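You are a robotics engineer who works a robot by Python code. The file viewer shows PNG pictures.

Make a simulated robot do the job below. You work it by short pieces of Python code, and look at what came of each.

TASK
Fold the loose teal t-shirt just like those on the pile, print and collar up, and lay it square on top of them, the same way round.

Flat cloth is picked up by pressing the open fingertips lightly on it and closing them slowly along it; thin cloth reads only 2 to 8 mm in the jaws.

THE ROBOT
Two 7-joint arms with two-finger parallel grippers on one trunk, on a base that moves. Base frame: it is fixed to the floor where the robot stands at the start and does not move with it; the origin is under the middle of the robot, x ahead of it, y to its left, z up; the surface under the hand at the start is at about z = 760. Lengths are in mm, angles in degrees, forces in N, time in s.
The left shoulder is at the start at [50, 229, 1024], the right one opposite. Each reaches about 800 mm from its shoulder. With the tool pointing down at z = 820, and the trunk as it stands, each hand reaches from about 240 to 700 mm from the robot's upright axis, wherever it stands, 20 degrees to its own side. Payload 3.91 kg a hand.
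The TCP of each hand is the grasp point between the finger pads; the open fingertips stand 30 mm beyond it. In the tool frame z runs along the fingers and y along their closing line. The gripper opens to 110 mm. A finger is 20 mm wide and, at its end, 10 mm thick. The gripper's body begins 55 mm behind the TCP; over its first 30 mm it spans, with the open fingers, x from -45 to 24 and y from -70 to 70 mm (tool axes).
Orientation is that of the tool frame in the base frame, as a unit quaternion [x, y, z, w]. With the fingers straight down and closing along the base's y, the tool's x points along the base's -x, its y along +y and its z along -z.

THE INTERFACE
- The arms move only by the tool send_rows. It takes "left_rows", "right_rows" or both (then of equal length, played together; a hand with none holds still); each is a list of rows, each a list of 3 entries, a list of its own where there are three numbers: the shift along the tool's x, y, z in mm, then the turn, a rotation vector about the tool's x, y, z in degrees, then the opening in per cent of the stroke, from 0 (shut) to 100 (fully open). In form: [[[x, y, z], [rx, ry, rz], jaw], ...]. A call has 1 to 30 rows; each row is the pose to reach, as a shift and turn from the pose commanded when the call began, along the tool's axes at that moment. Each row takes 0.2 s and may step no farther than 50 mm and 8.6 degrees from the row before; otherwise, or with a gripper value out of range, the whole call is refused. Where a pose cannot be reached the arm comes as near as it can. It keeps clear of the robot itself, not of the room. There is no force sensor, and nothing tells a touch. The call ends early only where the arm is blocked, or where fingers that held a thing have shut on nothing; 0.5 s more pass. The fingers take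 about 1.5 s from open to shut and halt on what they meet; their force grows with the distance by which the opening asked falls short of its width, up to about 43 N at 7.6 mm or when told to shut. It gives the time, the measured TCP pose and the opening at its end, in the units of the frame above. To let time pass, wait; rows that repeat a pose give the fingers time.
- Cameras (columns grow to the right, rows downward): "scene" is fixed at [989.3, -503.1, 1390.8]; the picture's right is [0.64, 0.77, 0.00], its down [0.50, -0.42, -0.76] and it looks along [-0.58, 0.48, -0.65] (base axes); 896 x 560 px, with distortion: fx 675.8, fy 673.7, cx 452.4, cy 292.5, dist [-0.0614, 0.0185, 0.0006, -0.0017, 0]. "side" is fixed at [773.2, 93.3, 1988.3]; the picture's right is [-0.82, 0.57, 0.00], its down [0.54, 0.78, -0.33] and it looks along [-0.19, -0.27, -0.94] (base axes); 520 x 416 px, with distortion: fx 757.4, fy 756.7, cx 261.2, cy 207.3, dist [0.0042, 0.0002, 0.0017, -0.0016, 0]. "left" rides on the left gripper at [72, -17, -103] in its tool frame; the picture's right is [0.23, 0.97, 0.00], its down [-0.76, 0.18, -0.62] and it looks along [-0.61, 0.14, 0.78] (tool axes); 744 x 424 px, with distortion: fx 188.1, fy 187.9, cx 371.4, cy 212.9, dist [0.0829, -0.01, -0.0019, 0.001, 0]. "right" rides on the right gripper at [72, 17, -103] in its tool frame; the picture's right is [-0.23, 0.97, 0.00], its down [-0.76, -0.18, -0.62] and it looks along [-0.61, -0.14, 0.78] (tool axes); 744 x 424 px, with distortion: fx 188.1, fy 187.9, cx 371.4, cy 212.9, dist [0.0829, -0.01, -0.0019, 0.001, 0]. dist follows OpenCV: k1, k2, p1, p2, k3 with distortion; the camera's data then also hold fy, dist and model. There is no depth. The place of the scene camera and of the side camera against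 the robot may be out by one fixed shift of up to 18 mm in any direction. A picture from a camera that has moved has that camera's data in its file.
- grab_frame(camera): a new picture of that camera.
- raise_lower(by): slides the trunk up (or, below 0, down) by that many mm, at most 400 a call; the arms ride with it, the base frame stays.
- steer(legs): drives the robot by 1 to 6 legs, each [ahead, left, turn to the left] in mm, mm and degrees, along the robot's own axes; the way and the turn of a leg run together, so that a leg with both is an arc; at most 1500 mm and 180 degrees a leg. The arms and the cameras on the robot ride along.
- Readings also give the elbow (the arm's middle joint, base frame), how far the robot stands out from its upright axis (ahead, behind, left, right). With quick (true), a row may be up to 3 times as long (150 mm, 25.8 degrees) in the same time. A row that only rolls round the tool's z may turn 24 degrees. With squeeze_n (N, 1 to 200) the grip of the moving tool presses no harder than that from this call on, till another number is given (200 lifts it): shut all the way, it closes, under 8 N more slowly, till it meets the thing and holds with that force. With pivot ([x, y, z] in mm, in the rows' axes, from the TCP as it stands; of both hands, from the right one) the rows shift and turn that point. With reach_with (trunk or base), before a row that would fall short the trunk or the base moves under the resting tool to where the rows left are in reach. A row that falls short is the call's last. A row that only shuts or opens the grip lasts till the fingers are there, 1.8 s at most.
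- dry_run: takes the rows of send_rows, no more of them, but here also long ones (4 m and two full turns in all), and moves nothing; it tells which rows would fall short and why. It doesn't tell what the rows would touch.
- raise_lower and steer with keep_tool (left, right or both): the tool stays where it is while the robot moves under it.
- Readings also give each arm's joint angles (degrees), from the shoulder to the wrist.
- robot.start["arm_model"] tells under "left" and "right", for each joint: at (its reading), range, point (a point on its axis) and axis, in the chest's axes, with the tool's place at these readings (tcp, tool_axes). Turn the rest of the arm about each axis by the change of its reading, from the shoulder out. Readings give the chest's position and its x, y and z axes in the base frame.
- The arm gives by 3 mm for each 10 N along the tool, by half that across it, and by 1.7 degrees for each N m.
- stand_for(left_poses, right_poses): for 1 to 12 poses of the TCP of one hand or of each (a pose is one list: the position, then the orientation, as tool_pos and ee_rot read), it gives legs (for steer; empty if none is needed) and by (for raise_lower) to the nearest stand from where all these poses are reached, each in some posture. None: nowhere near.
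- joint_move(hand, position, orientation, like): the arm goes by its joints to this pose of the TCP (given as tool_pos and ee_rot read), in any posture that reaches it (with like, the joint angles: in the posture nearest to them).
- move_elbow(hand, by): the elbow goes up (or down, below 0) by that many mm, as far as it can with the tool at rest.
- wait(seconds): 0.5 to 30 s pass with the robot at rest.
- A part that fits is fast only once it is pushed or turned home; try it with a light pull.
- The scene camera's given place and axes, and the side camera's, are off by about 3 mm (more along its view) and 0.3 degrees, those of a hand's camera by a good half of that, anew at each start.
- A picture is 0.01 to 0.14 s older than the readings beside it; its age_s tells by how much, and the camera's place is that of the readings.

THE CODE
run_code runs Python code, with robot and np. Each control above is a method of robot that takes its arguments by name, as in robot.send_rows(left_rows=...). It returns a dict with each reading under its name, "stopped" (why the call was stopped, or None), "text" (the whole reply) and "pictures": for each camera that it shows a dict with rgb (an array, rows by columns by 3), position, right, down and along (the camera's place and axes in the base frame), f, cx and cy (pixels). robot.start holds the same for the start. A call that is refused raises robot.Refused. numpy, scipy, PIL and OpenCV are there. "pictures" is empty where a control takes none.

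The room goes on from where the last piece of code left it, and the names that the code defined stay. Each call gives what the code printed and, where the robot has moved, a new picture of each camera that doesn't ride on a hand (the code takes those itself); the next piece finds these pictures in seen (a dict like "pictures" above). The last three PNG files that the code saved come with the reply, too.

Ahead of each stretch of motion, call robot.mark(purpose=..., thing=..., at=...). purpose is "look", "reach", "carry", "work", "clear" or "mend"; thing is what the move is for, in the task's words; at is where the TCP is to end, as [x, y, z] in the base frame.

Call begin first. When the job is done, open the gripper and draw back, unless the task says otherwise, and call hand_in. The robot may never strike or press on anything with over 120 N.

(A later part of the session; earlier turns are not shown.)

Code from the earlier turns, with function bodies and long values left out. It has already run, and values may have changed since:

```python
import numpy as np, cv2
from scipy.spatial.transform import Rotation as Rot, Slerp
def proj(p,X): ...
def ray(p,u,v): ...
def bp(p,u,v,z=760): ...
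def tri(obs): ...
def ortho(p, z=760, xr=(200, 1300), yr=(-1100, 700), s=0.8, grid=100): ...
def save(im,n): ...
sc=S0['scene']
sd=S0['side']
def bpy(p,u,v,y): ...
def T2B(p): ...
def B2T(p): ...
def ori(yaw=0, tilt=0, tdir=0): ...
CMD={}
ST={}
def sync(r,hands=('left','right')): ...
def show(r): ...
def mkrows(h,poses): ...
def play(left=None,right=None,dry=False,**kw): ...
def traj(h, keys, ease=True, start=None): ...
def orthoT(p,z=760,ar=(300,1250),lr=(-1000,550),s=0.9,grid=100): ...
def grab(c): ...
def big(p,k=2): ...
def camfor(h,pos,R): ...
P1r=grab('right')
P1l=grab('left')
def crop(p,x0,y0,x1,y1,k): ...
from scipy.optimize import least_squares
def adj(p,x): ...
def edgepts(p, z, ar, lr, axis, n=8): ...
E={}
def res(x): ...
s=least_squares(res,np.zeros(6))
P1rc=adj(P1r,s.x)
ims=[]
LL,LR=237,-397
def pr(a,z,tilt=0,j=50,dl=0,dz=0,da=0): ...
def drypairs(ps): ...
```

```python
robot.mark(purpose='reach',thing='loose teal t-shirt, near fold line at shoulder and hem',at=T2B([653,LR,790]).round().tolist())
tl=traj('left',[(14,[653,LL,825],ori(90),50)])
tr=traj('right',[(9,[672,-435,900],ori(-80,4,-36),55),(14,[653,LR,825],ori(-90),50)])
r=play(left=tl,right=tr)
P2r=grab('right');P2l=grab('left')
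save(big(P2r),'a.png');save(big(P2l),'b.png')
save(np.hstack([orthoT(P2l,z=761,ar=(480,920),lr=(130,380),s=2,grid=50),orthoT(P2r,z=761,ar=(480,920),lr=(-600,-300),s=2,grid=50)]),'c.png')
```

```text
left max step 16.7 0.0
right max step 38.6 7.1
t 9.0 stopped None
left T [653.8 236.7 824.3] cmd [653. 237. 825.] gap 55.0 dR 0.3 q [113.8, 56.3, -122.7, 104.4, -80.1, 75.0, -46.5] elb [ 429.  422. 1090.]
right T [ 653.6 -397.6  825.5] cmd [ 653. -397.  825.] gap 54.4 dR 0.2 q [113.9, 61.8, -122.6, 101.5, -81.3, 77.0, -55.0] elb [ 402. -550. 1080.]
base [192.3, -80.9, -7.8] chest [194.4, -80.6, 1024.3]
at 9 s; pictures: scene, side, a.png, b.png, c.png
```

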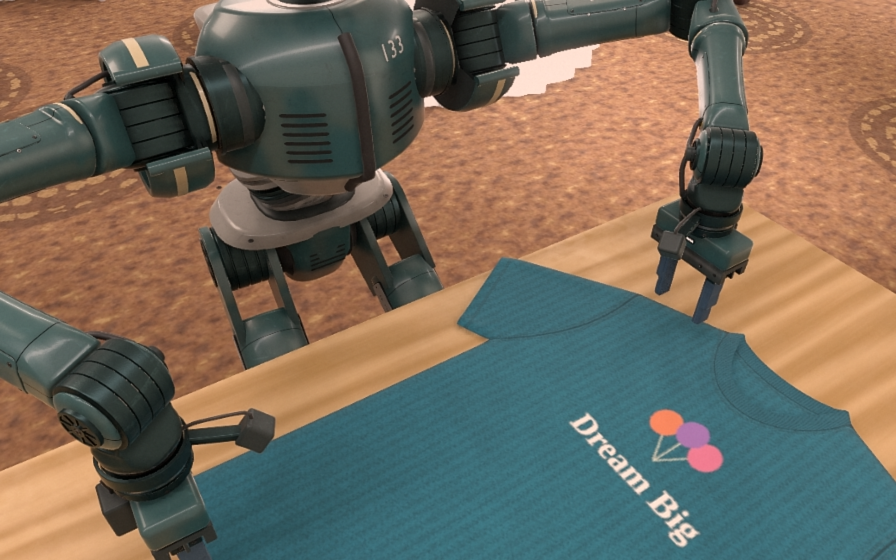

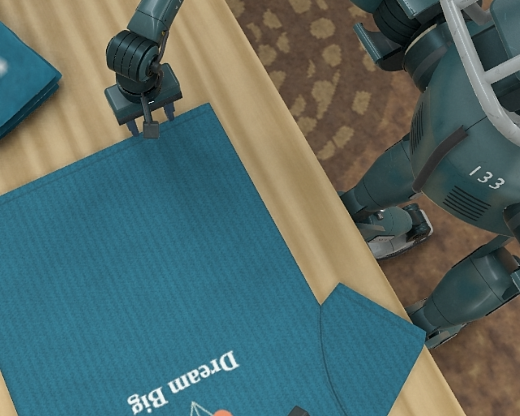

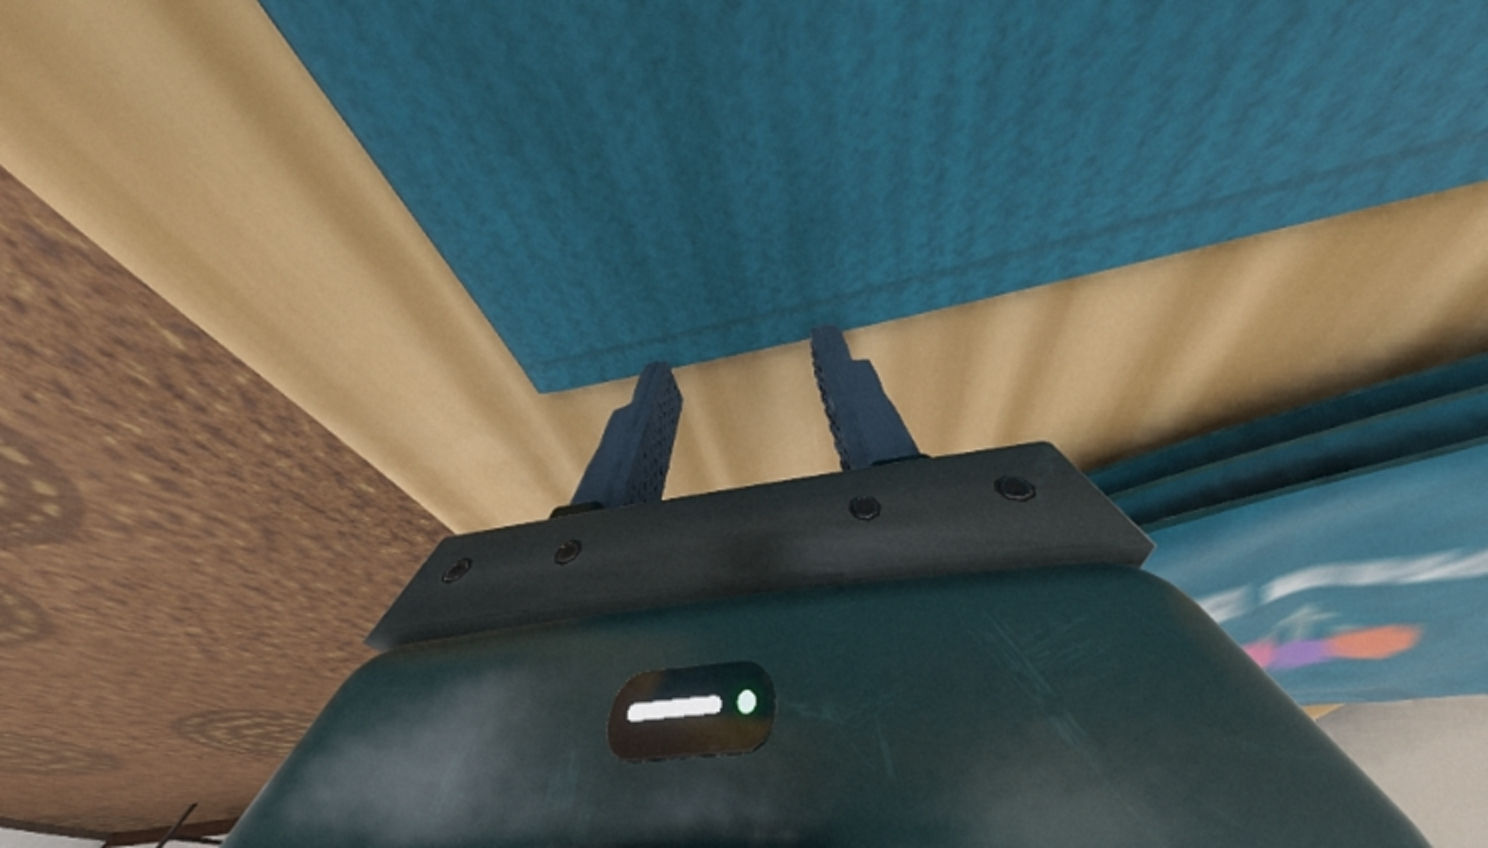

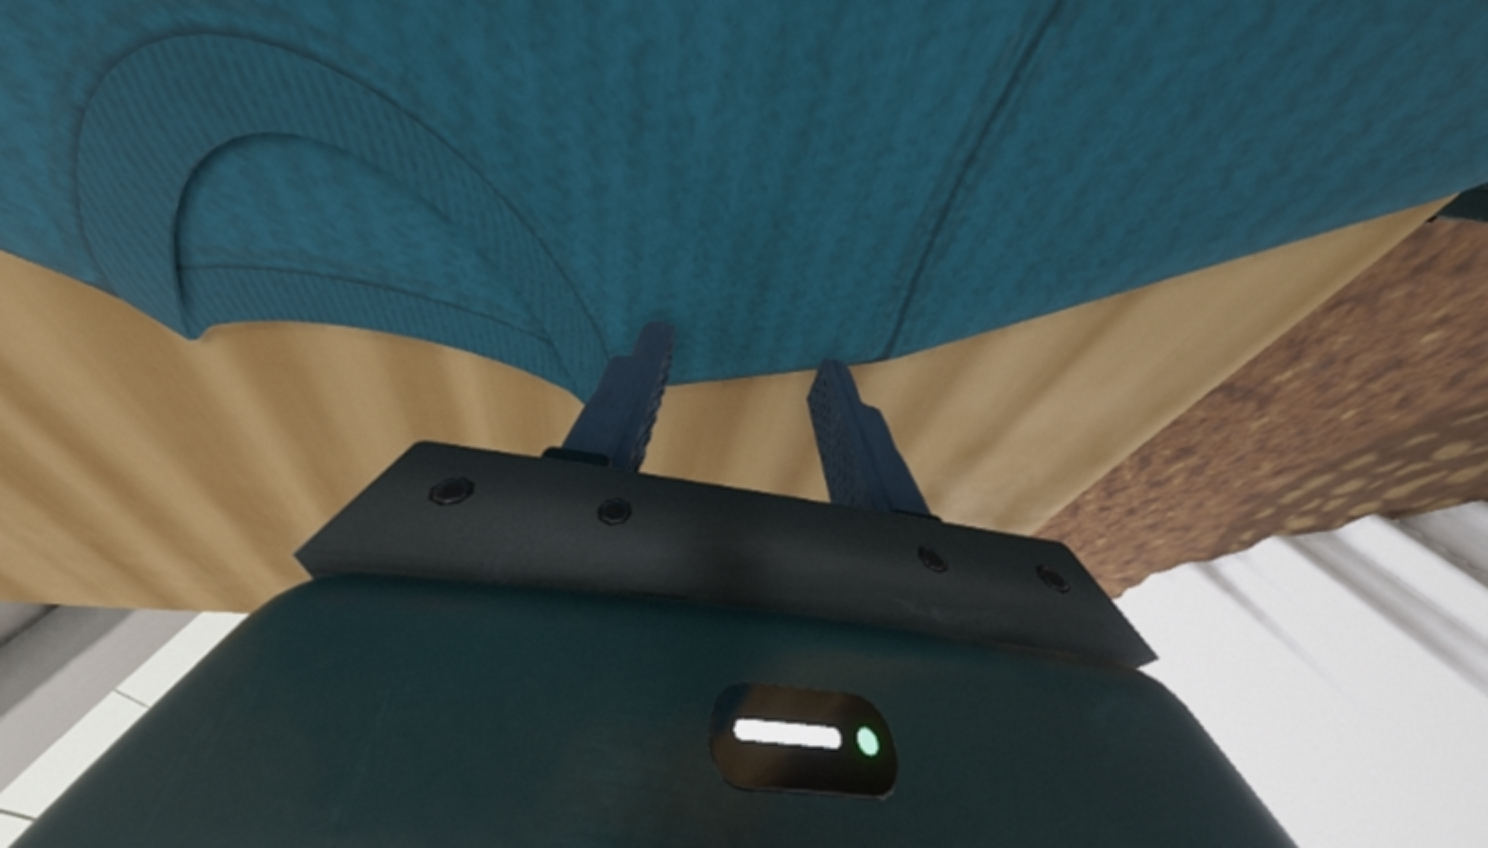

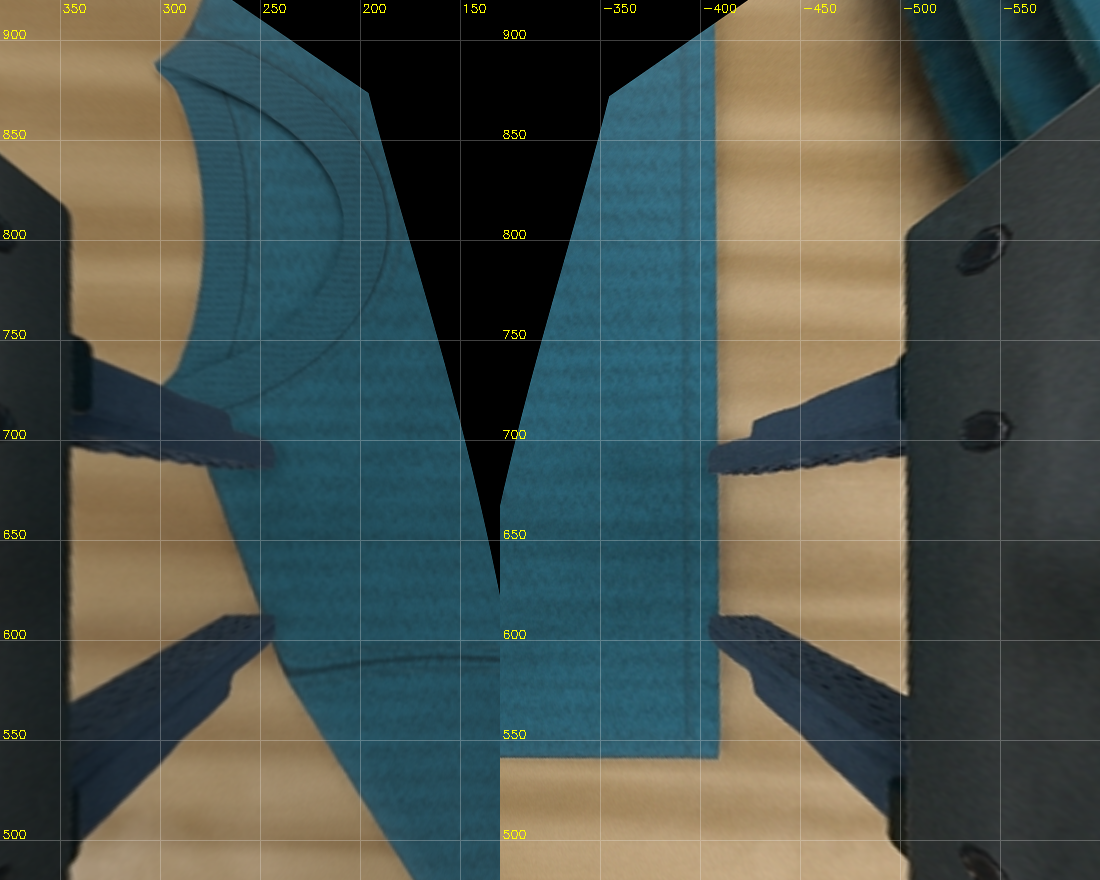

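```python
AL,AR=655,648;LR=-391
tl=traj('left',[(3,[AL,LL,803],ori(90),50),(7,[AL,LL,790],ori(90),50)])
tr=traj('right',[(3,[AR,LR,803],ori(-90),50),(7,[AR,LR,790],ori(-90),50)])
r=play(left=tl,right=tr)
P3r=grab('right');P3l=grab('left')
save(np.vstack([crop(P3r,220,80,520,280,4),crop(P3l,220,80,520,280,4)]),'a.png')
for z in (758,762,766):
    print(z,'L',[B2T(bp(P2l,u/2-.25,v/2-.25,z)).round(1)[:2] for u,v in[(194,338),(888,358)]],'R',B2T(bp(P2r,539/2-.25,393/2-.25,z)).round(1))
```

```text
left max step 9.6 0.0
right max step 10.3 0.0
t 10.7 stopped None
left T [655.5 236.6 795.2] cmd [655. 237. 790.] gap 55.0 dR 0.5 q [109.9, 55.7, -123.4, 103.8, -83.1, 71.2, -45.8] elb [ 436.  420. 1078.]
right T [ 648.1 -391.6  791.4] cmd [ 648. -391.  790.] gap 54.4 dR 0.4 q [109.7, 61.3, -123.5, 102.5, -84.2, 72.5, -52.9] elb [ 408. -549. 1069.]
base [192.3, -80.9, -7.8] chest [193.6, -80.7, 1024.5]
758 L [array([889.8, 304. ]), array([580.1, 237.6])] R [ 538.7 -410.2  758. ]
762 L [array([884.7, 300.7]), array([582.3, 235.9])] R [ 541.8 -408.2  762. ]
766 L [array([879.6, 297.5]), array([584.5, 234.2])] R [ 544.9 -406.2  766. ]
at 11 s; pictures: scene, side, a.png
```

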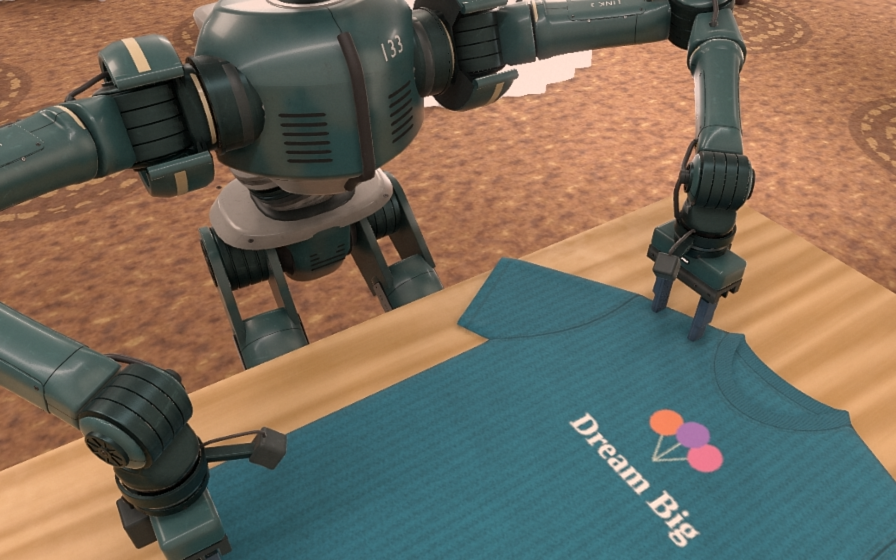

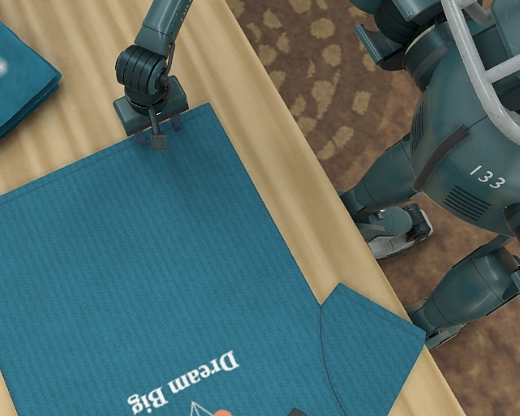

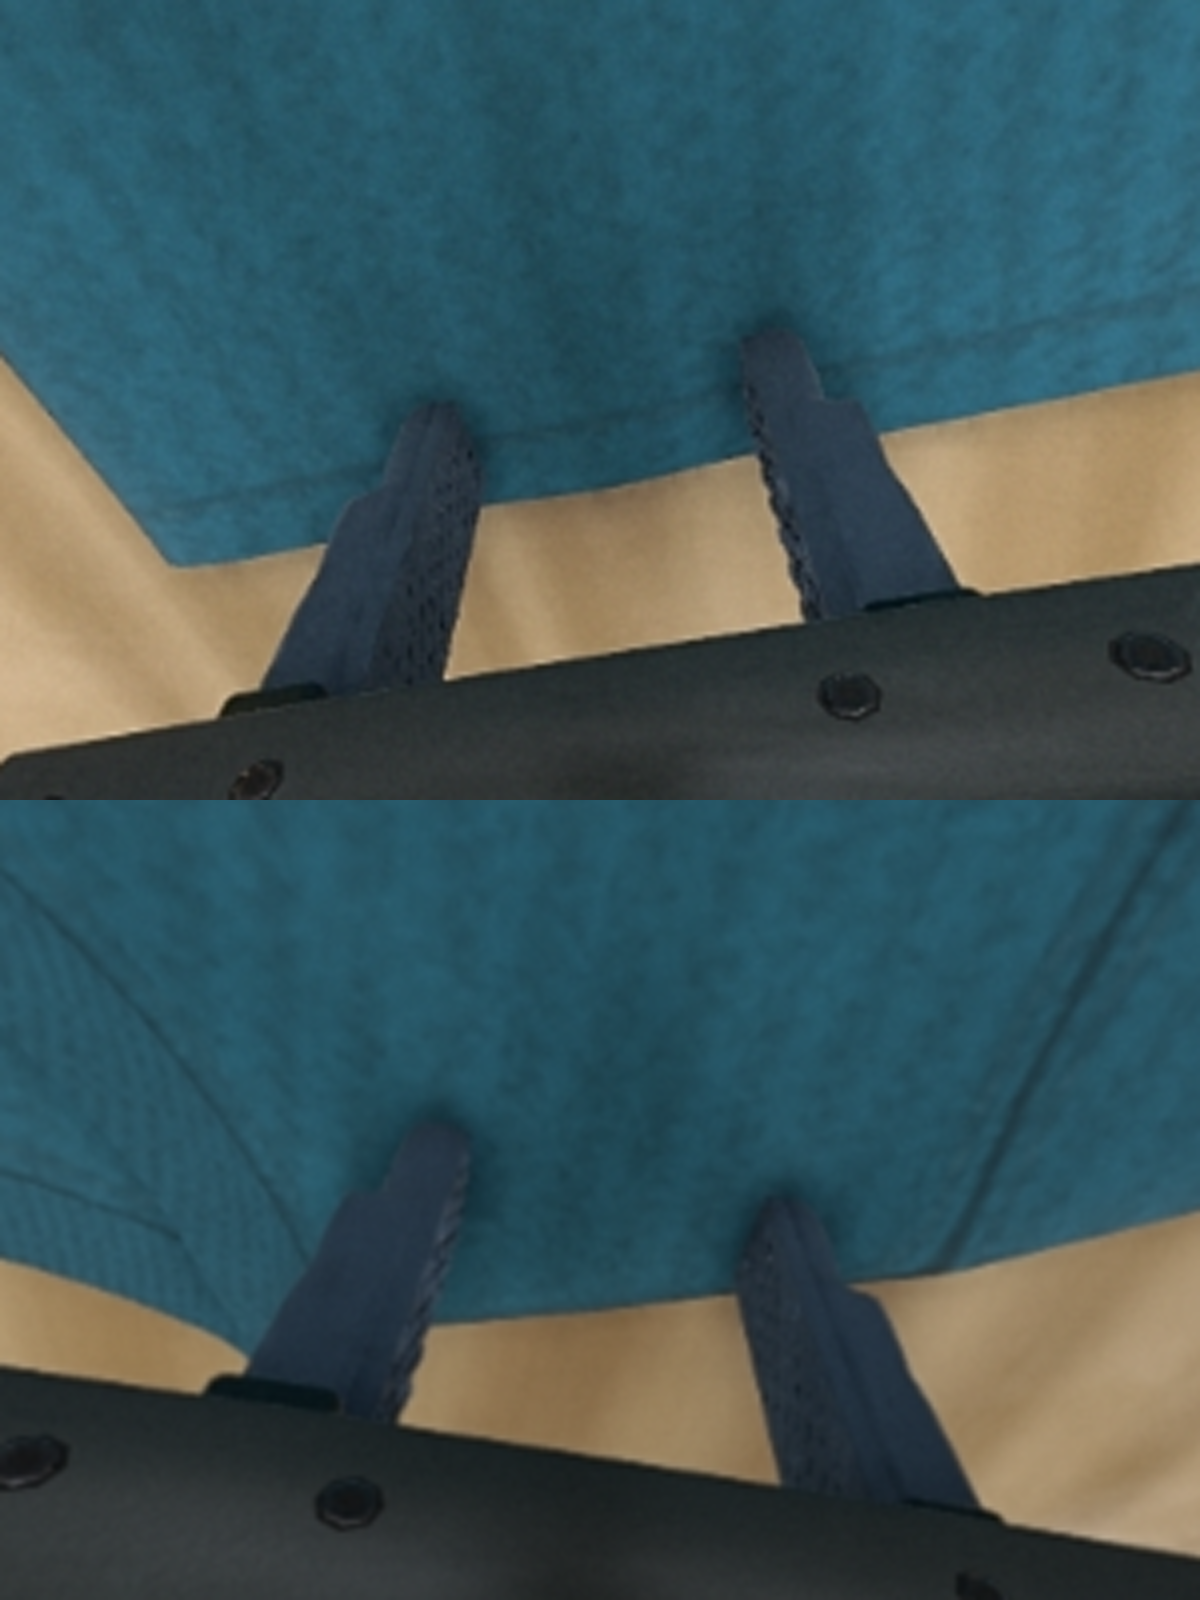

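```python
js=list(np.linspace(50,0,11)[1:])+[0]
tl=[(T2B([AL,LL,792.3]),ori(90),j) for j in js];tr=[(T2B([AR,LR,788.6]),ori(-90),j) for j in js]
r=play(left=tl,right=tr)
P3r=grab('right');P3l=grab('left')
save(np.vstack([crop(P3r,220,60,520,260,4),crop(P3l,220,60,520,260,4)]),'a.png')
```

```text
t 19.5 stopped None
left T [655.8 236.4 795.4] cmd [655.  237.  792.3] gap 6.1 dR 0.6 q [109.8, 55.8, -123.2, 104.0, -83.3, 71.1, -46.0] elb [ 435.  421. 1078.]
right T [ 649.3 -390.9  790.8] cmd [ 648.  -391.   788.6] gap 3.2 dR 0.3 q [109.5, 61.4, -123.3, 102.5, -84.3, 72.3, -52.8] elb [ 408. -549. 1069.]
base [192.3, -80.9, -7.8] chest [193.9, -80.6, 1024.3]
at 20 s; pictures: scene, side, a.png
```

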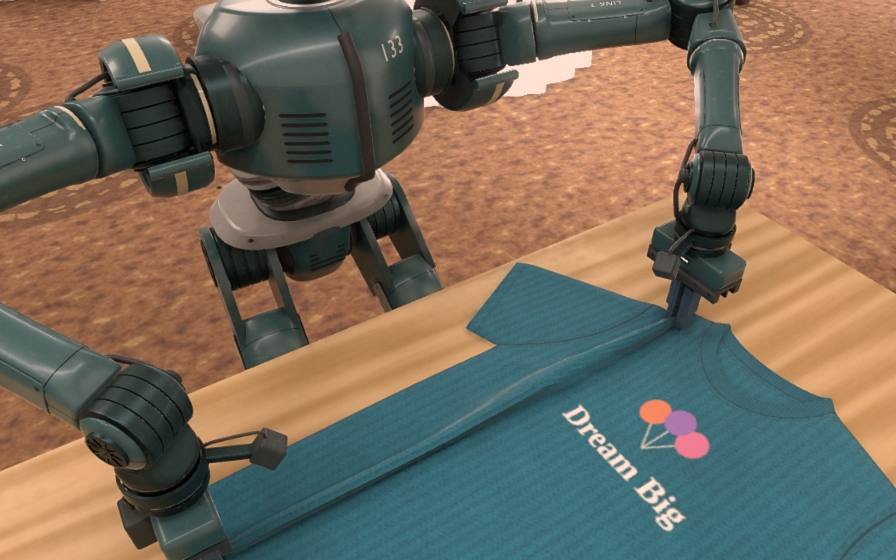

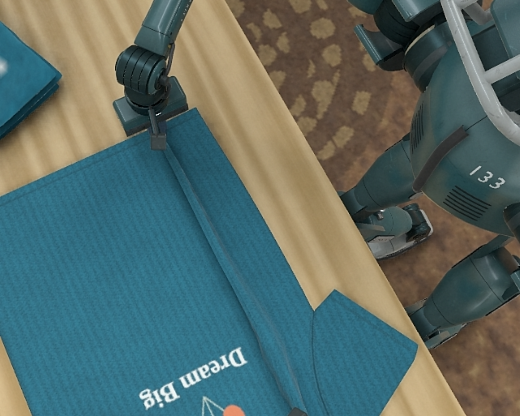

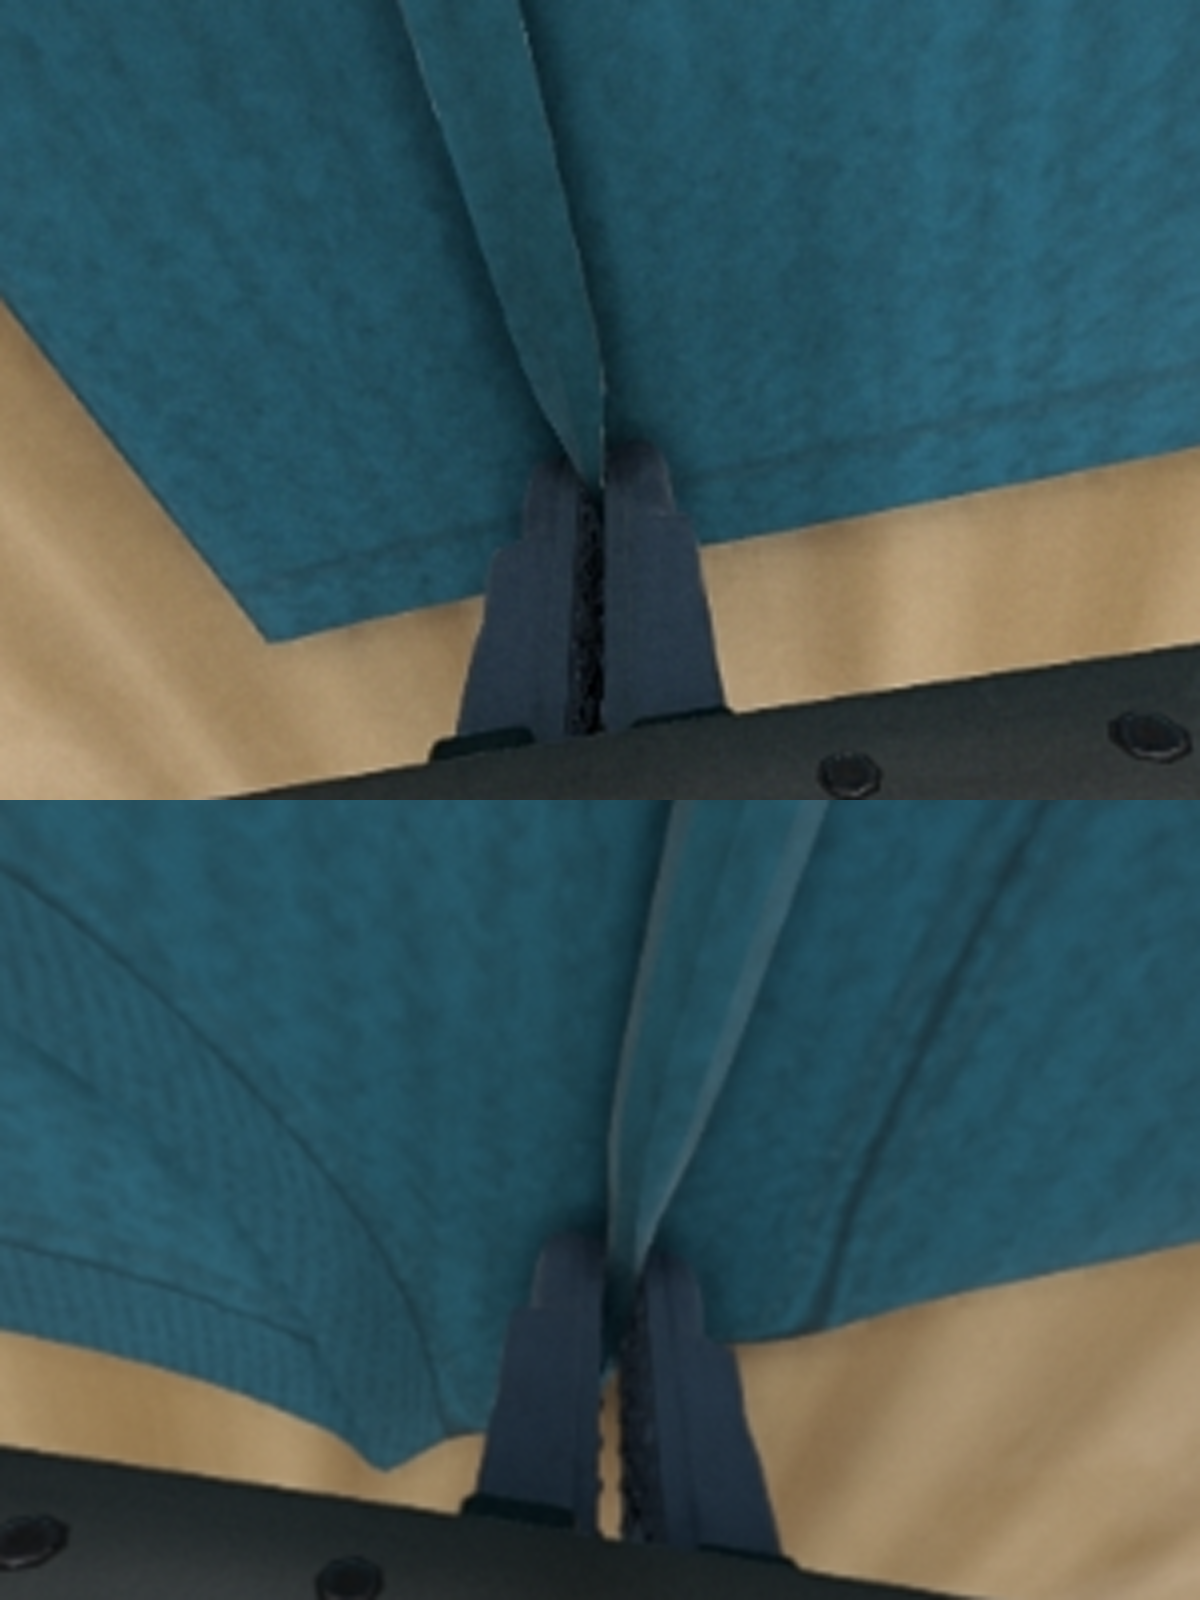

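```python
def both(keys,ease=True,dl=2):
    # keys: (row,a,z,tilt,jaw); the hands' told offsets are kept
    tl=traj('left',[(n,[a+3,LL+dl,z+2],ori(90,t,0),j) for n,a,z,t,j in keys],ease)
    tr=traj('right',[(n,[a-3,LR-dl,z-2],ori(-90,t,0),j) for n,a,z,t,j in keys],ease)
    return tl,tr
robot.mark(purpose='work',thing='loose teal t-shirt: fold the first side back and turn it face down',at=T2B([520,LR,1075]).round().tolist())
tl,tr=both([(7,640,930,0,0),(15,520,1075,0,0)])
r=play(left=tl,right=tr)
Pr=grab('right');Pl=grab('left')
save(np.vstack([Pr['rgb'],Pl['rgb']]),'a.png')
```

```text
left max step 31.8 0.0
right max step 31.8 0.0
t 23.0 stopped None
left T [ 523.   238.6 1076.7] cmd [ 523.  239. 1077.] gap 3.8 dR 0.2 q [147.6, 64.7, -108.7, 113.5, -53.7, 111.2, -38.2] elb [ 341.  446. 1147.]
right T [ 517.4 -393.3 1072.2] cmd [ 517. -393. 1073.] gap 3.2 dR 0.2 q [150.3, 70.7, -111.7, 112.3, -57.5, 115.1, -44.9] elb [ 317. -571. 1125.]
base [192.3, -80.9, -7.8] chest [194.5, -80.6, 1024.1]
at 23 s; pictures: scene, side, a.png
```

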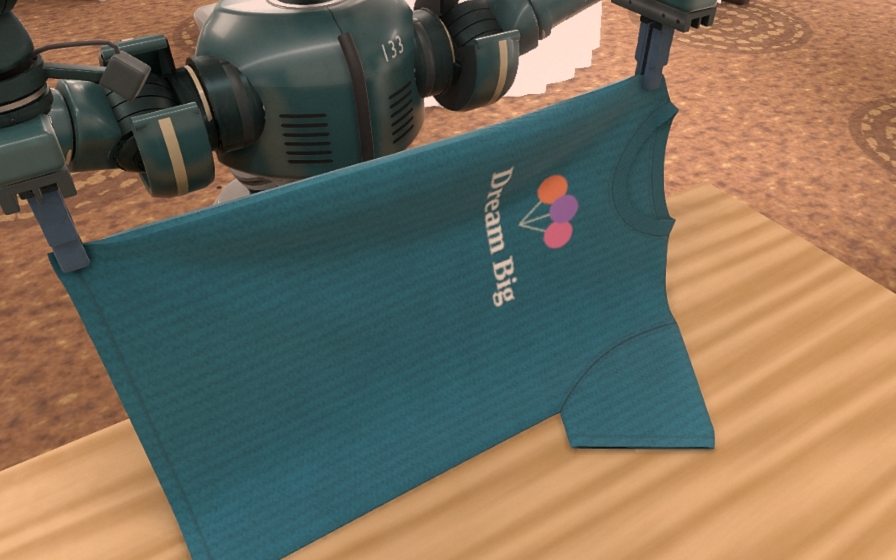

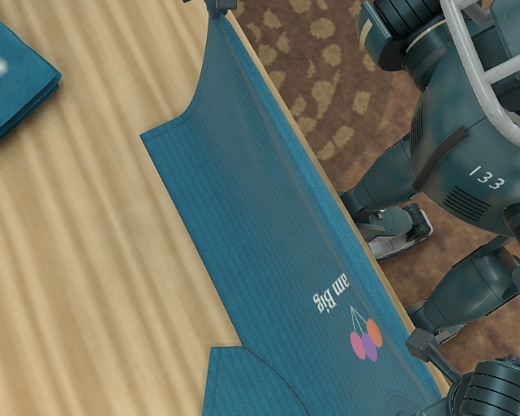

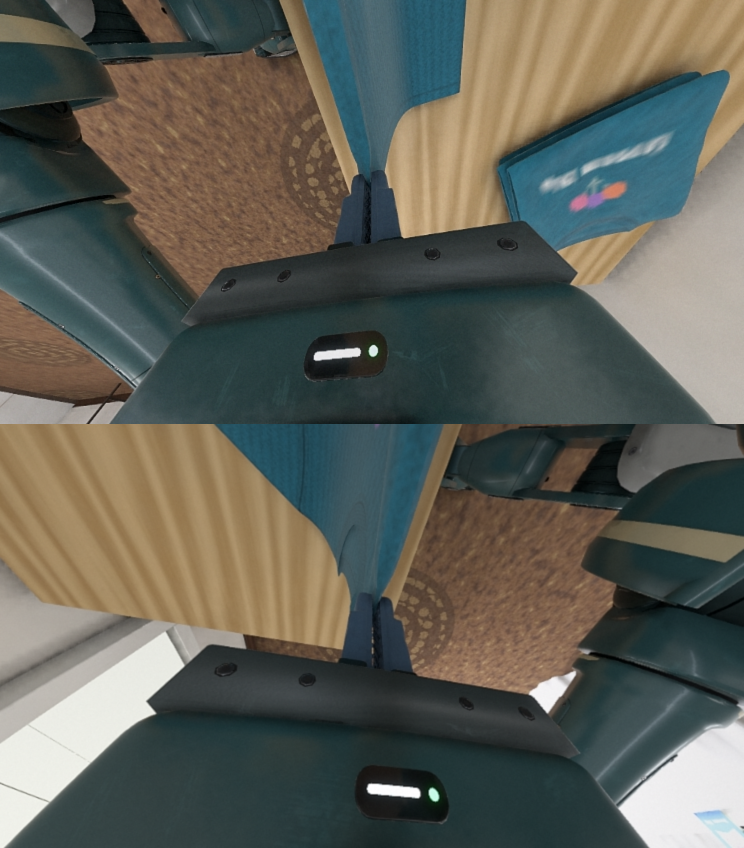

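```python
def ride(r,before):
    # carry the commanded poses along with the trunk or the base
    for h in('left','right'):
        CMD[h][0]=CMD[h][0]+np.array(r[h+'_tool_pos'])-np.array(before[h+'_tool_pos'])
def do(fn,**k):
    b=dict(ST);r=fn(**k);sync(r);show(r)
    if r.get('stopped'):print(r['text'])
    return r
robot.mark(purpose='work',thing='loose teal t-shirt: fold the first side back and turn it face down',at=T2B([392,LR,1320]).round().tolist())
r=do(robot.raise_lower,by=248)
r=do(robot.steer,legs=[[-125,0,0]])
Pr=grab('right');Pl=grab('left');P4r=Pr
save(np.vstack([Pr['rgb'],Pl['rgb']]),'a.png')
```

```text
t 27.2 stopped None
left T [ 523.6  238.6 1323.7] cmd [ 523.6  238.6 1323.7] gap 3.8 dR 0.0 q [147.5, 64.7, -108.7, 113.5, -53.8, 111.1, -38.2] elb [ 341.  446. 1395.]
right T [ 517.2 -393.2 1320.2] cmd [ 517.2 -393.2 1320.2] gap 3.2 dR 0.0 q [150.1, 70.7, -111.5, 112.3, -57.4, 115.2, -44.8] elb [ 317. -571. 1372.]
base [192.3, -80.9, -7.8] chest [194.2, -80.5, 1271.7]
t 28.9 stopped None
left T [ 395.7  239.4 1324.9] cmd [ 395.7  239.4 1324.9] gap 3.8 dR 0.0 q [147.5, 64.6, -108.7, 113.4, -53.7, 111.2, -38.2] elb [ 214.  446. 1395.]
right T [ 390.4 -392.  1321. ] cmd [ 390.4 -392.  1321. ] gap 3.2 dR 0.0 q [150.2, 70.6, -111.4, 112.3, -57.4, 115.2, -44.8] elb [ 192. -570. 1373.]
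base [69.6, -63.8, -7.4] chest [68.0, -63.7, 1271.9]
at 29 s; pictures: scene, side, a.png
```

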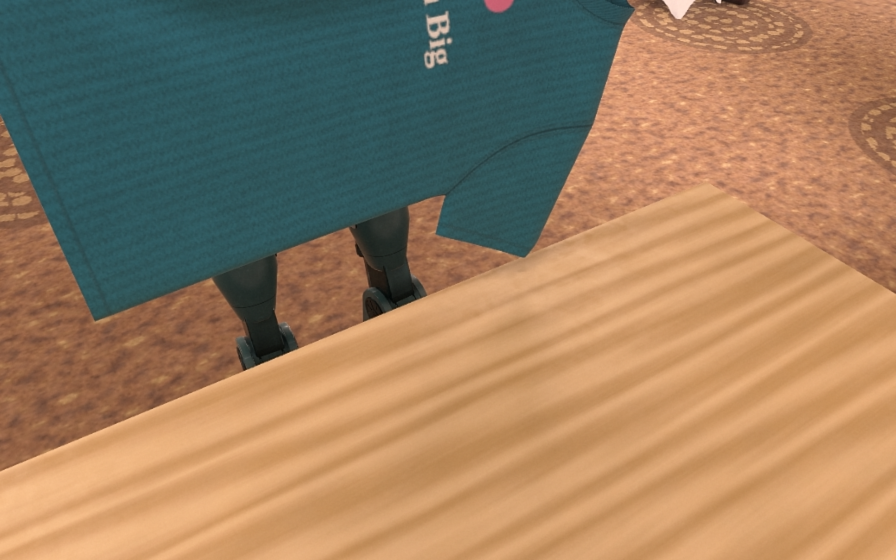

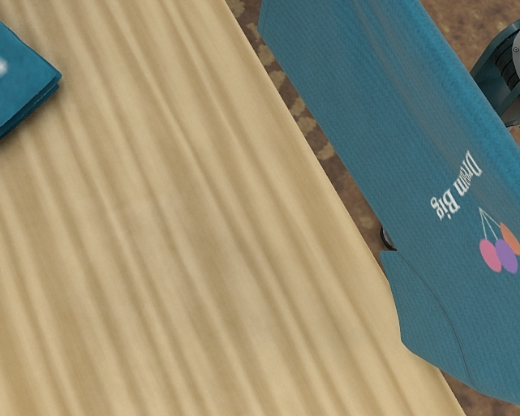

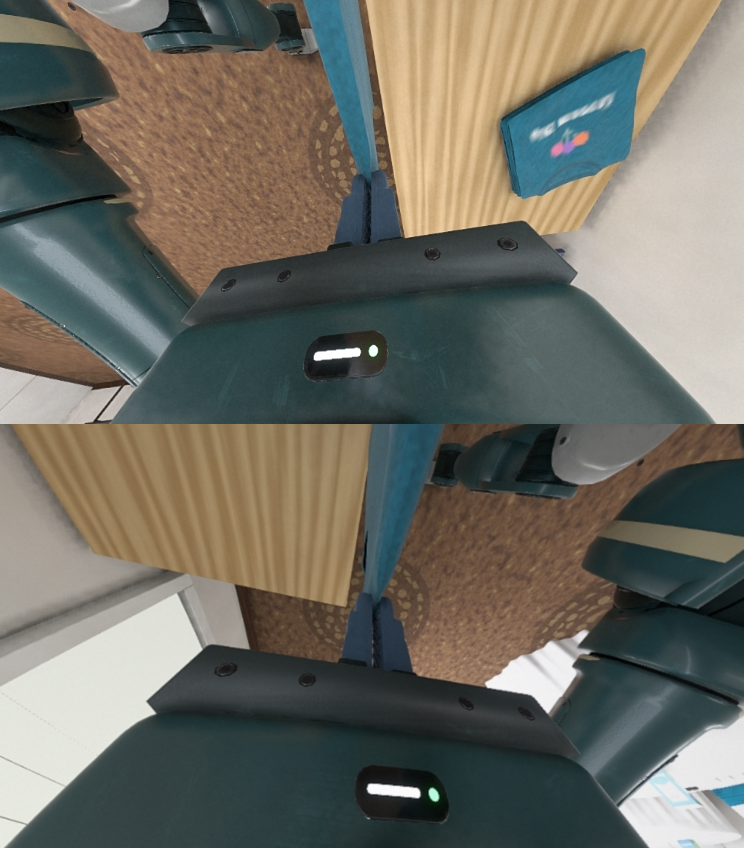

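```python
# fit the two fixed cameras to the shirt's first place (table frame)
LM={'collar_near':([721,298,763],(744,335),None),'collar_far':([881,298,763],(849,412),None),'shoulder':([585,236,763],(638,294),None),
    'armpit':([549,7,763],(488,340),(321,305)),'sleeve_bot':([502,-12,763],(457,323),(340,282)),'hem':([549,-411,763],(164,490),(209,102))}
def fit(p,k):
    def f(x):
        c=adj(p,x);o=[]
        for v in LM.values():
            if v[k]: o+=list((B2T(bp(c,*v[k],763))-v[0])[:2]/2)
        return np.r_[o,x[:3]/0.3,x[3:]/10]
    s=least_squares(f,np.zeros(6));print(s.x.round(1),np.abs(s.fun).max().round(1));return s.x
XS=fit(sc,1);XD=fit(sd,2)
def fixed(): return adj(grab('scene'),XS),adj(grab('side'),XD)
print(B2T(tri([(adj(sc,XS),527,256),(adj(sd,XD),402,341)])[0]))
a,b=fixed()
save(np.hstack([crop(a,400,150,640,310,3),crop(b,300,240,460,400,3)]),'a.png')
```

```text
[-0.  -0.1 -0.1  1.9  3.6 -8.1] 1.2
[-0.   0.  -0.   0.1 -0.1  0.8] 0.1
[471.67375018 122.10793195 803.33794891]
at 32 s; pictures: a.png
```

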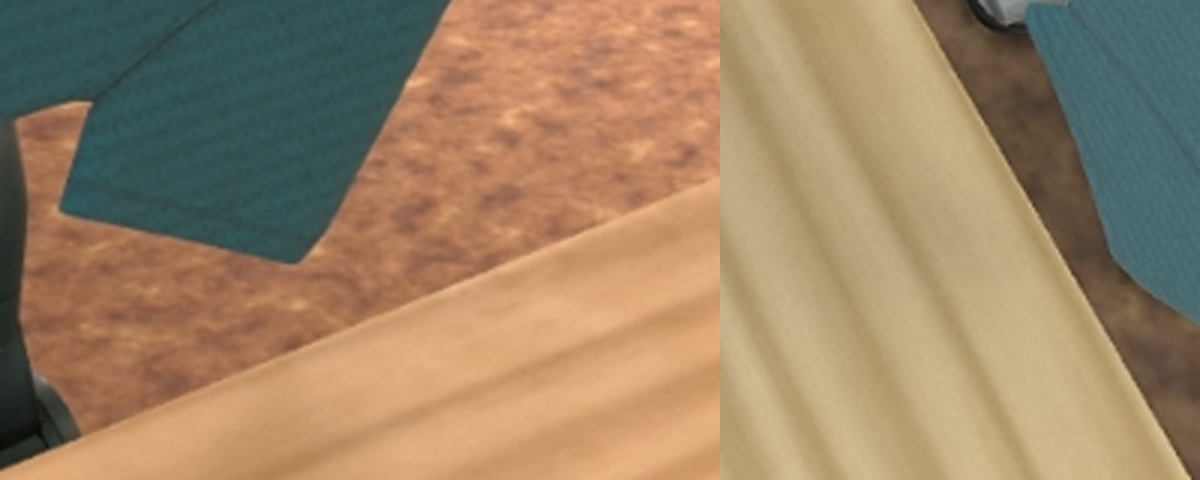

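```python
print(B2T(tri([(a,400+298/3,150+264/3),(b,300+(1113-720)/3,240+255/3)])[0]))
a,b=fixed()
save(np.hstack([crop(a,400,150,640,310,3),crop(b,300,240,460,400,3)]),'a.png')
```

```text
[414.46596853 119.17847257 798.92986897]
at 32 s; pictures: a.png
```

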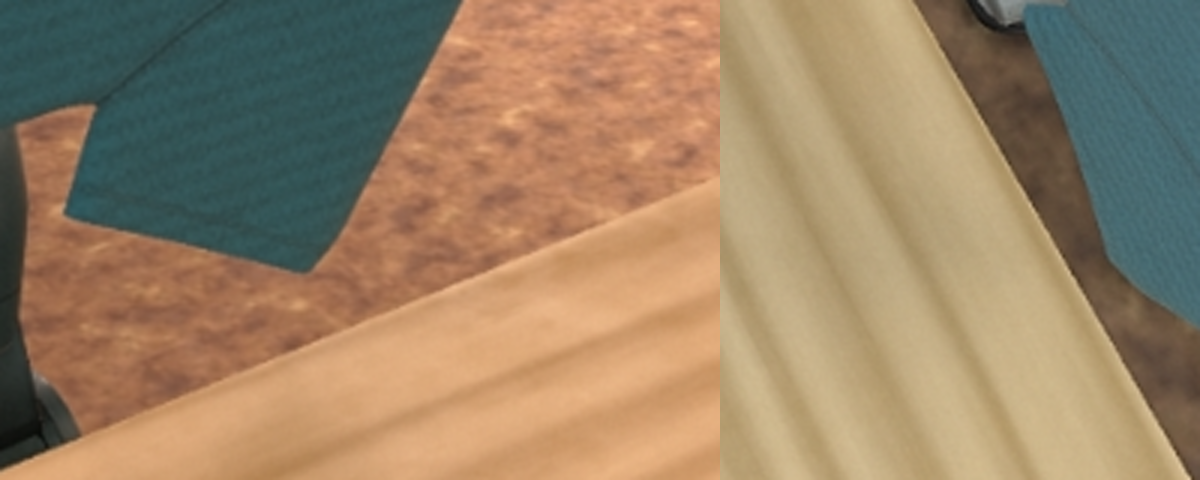

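```python
LL,LR=237.5,-390
robot.mark(purpose='work',thing='loose teal t-shirt: fold the first side back and turn it face down',at=T2B([590,LR,990]).round().tolist())
tl,tr=both([(4,374,1295,0,0),(8,366,1238,0,0)])
d=play(left=tl,right=tr,dry=True)
if 'every row' in d['text']:
    r=play(left=tl,right=tr)
    r=do(robot.raise_lower,by=-248)
```

```text
left max step 19.2 0.0
right max step 19.2 0.0
every row is in reach
t 34.2 stopped None
left T [ 369.2  238.9 1239.7] cmd [ 369.   239.5 1240. ] gap 3.8 dR 0.0 q [141.6, 74.8, -110.3, 129.5, -60.8, 104.5, -33.8] elb [ 194.  469. 1346.]
right T [ 363.3 -392.3 1235.9] cmd [ 363. -392. 1236.] gap 3.2 dR 0.2 q [144.4, 82.8, -112.8, 128.0, -64.6, 110.1, -41.8] elb [ 164. -589. 1314.]
base [69.2, -63.8, -7.4] chest [68.4, -63.8, 1271.9]
t 37.8 stopped None
left T [369.  239.4 992.1] cmd [369.  239.4 992.1] gap 3.8 dR 0.0 q [143.2, 74.8, -112.3, 129.6, -60.8, 104.0, -34.1] elb [ 193.  469. 1100.]
right T [ 363.6 -391.5  988.5] cmd [ 363.6 -391.5  988.5] gap 3.2 dR 0.0 q [146.7, 82.6, -115.3, 128.1, -64.6, 109.7, -41.8] elb [ 164. -589. 1069.]
base [69.2, -63.8, -7.4] chest [68.8, -63.7, 1025.0]
at 38 s; pictures: scene, side
```

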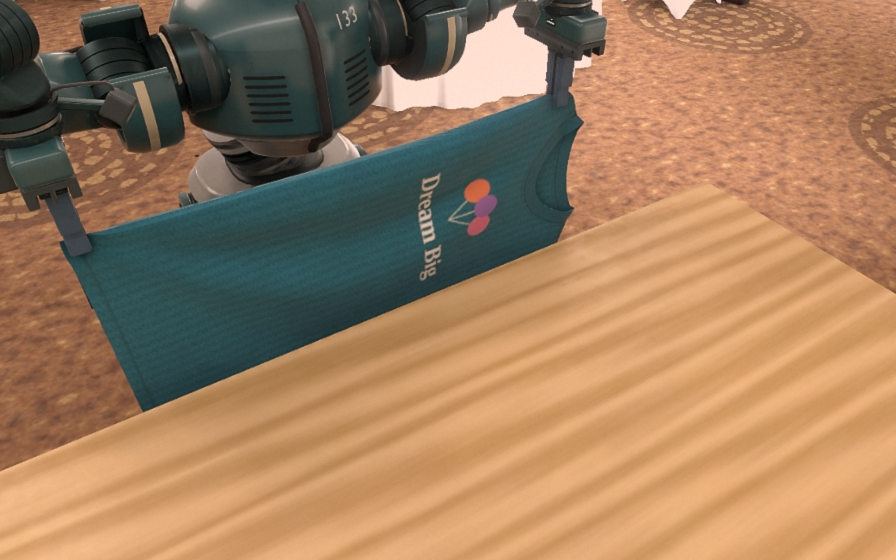

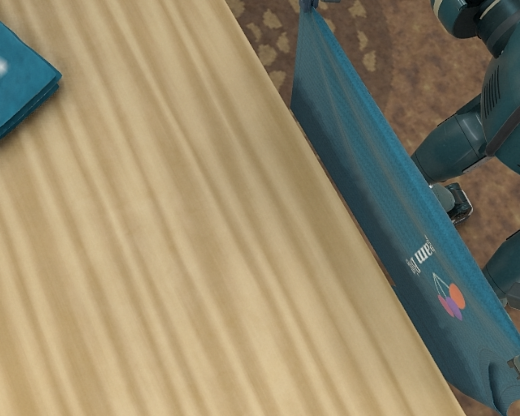

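```python
robot.mark(purpose='work',thing='loose teal t-shirt: fold the first side back and turn it face down',at=T2B([715,LR,920]).round().tolist())
tl,tr=both([(8,490,920,0,0)])
r=play(left=tl,right=tr)
r=do(robot.steer,legs=[[226,0,0]])
print(r['text'])
Pr=grab('right');Pl=grab('left')
save(np.vstack([Pr['rgb'],Pl['rgb']]),'a.png')
```

```text
left max step 26.1 0.0
right max step 26.1 0.0
t 40.2 stopped None
left T [493.4 239.3 921.8] cmd [493.  239.5 922. ] gap 3.8 dR 0.2 q [127.3, 60.6, -119.6, 110.1, -72.4, 87.9, -45.5] elb [ 266.  436. 1117.]
right T [ 486.9 -392.4  917.5] cmd [ 487. -392.  918.] gap 3.2 dR 0.2 q [130.1, 66.6, -122.9, 109.2, -74.5, 89.4, -52.2] elb [ 238. -562. 1105.]
base [69.2, -63.8, -7.4] chest [68.6, -63.7, 1023.9]
t 42.1 stopped None
left T [715.1 237.  921.2] cmd [715.1 237.  921.2] gap 3.8 dR 0.0 q [127.3, 60.6, -119.6, 110.1, -72.5, 87.8, -45.4] elb [ 489.  435. 1117.]
right T [ 706.4 -394.5  917.2] cmd [ 706.4 -394.5  917.2] gap 3.2 dR 0.0 q [130.1, 66.7, -122.9, 109.2, -74.5, 89.4, -52.2] elb [ 456. -563. 1105.]
base [283.4, -89.4, -7.7] chest [287.5, -92.5, 1023.7]
clock: 42.1
left_tool_pos: [739.7, 142.9, 921.2]
left_ee_rot: [-0.659, 0.752, 0.001, 0.0]
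left_finger_gap: 3.8
left_joint angles: [127.3, 60.6, -119.6, 110.1, -72.5, 87.8, -45.4]
left_elbow: [541.2, 368.2, 1117.1]
right_tool_pos: [649.7, -482.2, 917.2]
right_ee_rot: [0.752, 0.659, 0.001, 0.001]
right_finger_gap: 3.2
right_joint angles: [130.1, 66.7, -122.9, 109.2, -74.5, 89.4, -52.2]
right_elbow: [379.9, -616.8, 1105.1]
trunk travel left (down, up): [-244.0, 259.0]
robot x, y, heading: [283.4, -89.4, -7.7]
stands out: [470.0, 300.0, 560.0, 580.0]
chest position: [287.5, -92.5, 1023.7]
chest axes: [[0.9909, -0.1345, -0.0003], [0.1345, 0.9909, 0.0], [0.0003, 0.0, 1.0]]
at 43 s; pictures: scene, side, a.png
```

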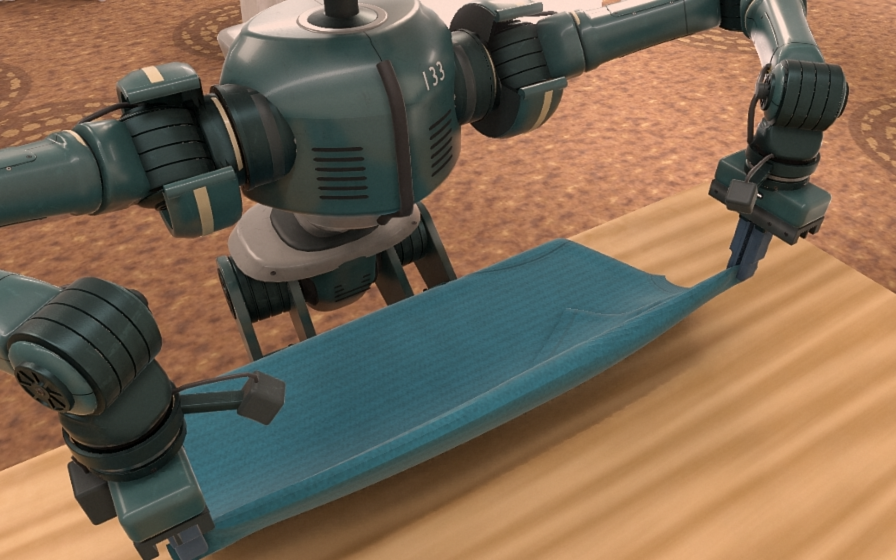

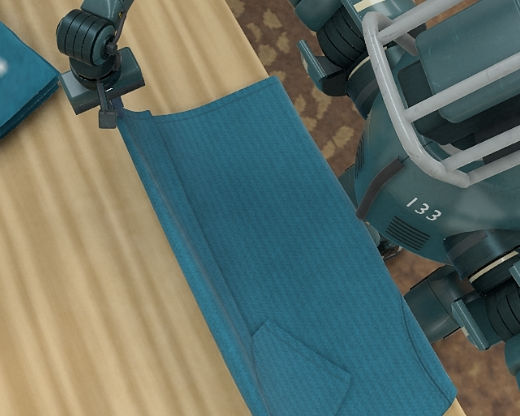

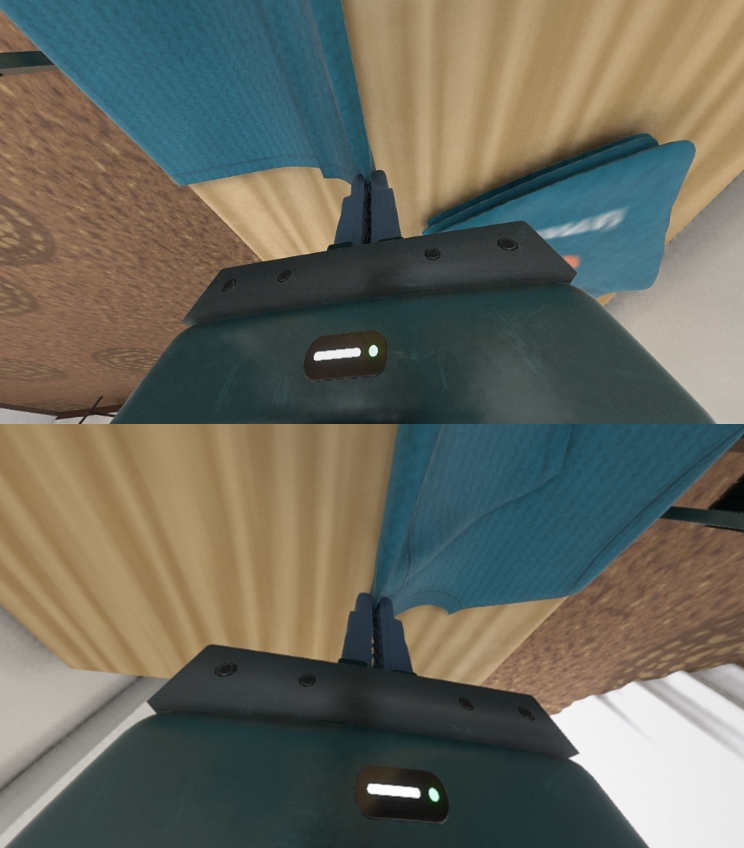

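```python
LL,LR=236,-392
tl,tr=both([(6,815,850,-5,0),(12,893,803,-10,0)])
d=play(left=tl,right=tr,dry=True)
if 'every row' in d['text']:
    robot.mark(purpose='work',thing='loose teal t-shirt: lay the first fold down',at=T2B([890,LR,801]).round().tolist())
    r=play(left=tl,right=tr)
    Pr=grab('right');Pl=grab('left');P5r=Pr
    save(np.vstack([Pr['rgb'],Pl['rgb']]),'a.png')
    a,b=fixed()
    save(np.vstack([orthoT(p,z=763,ar=(350,1000),lr=(-600,400),s=1.1,grid=50) for p in(a,b)]),'b.png')
```

```text
left max step 27.4 1.1
right max step 27.9 1.1
every row is in reach
t 45.5 stopped None
left T [895.9 237.2 805.8] cmd [896. 238. 805.] gap 3.8 dR 0.4 q [96.7, 25.2, -118.2, 42.4, -64.8, 87.4, -76.9] elb [ 637.  287. 1048.]
right T [ 890.2 -393.7  801.5] cmd [ 890. -394.  801.] gap 3.2 dR 0.1 q [96.3, 27.2, -120.4, 39.0, -63.4, 87.5, -83.2] elb [ 628. -413. 1045.]
base [288.8, -90.1, -7.7] chest [287.9, -92.6, 1023.5]
at 46 s; pictures: scene, side, a.png, b.png
```

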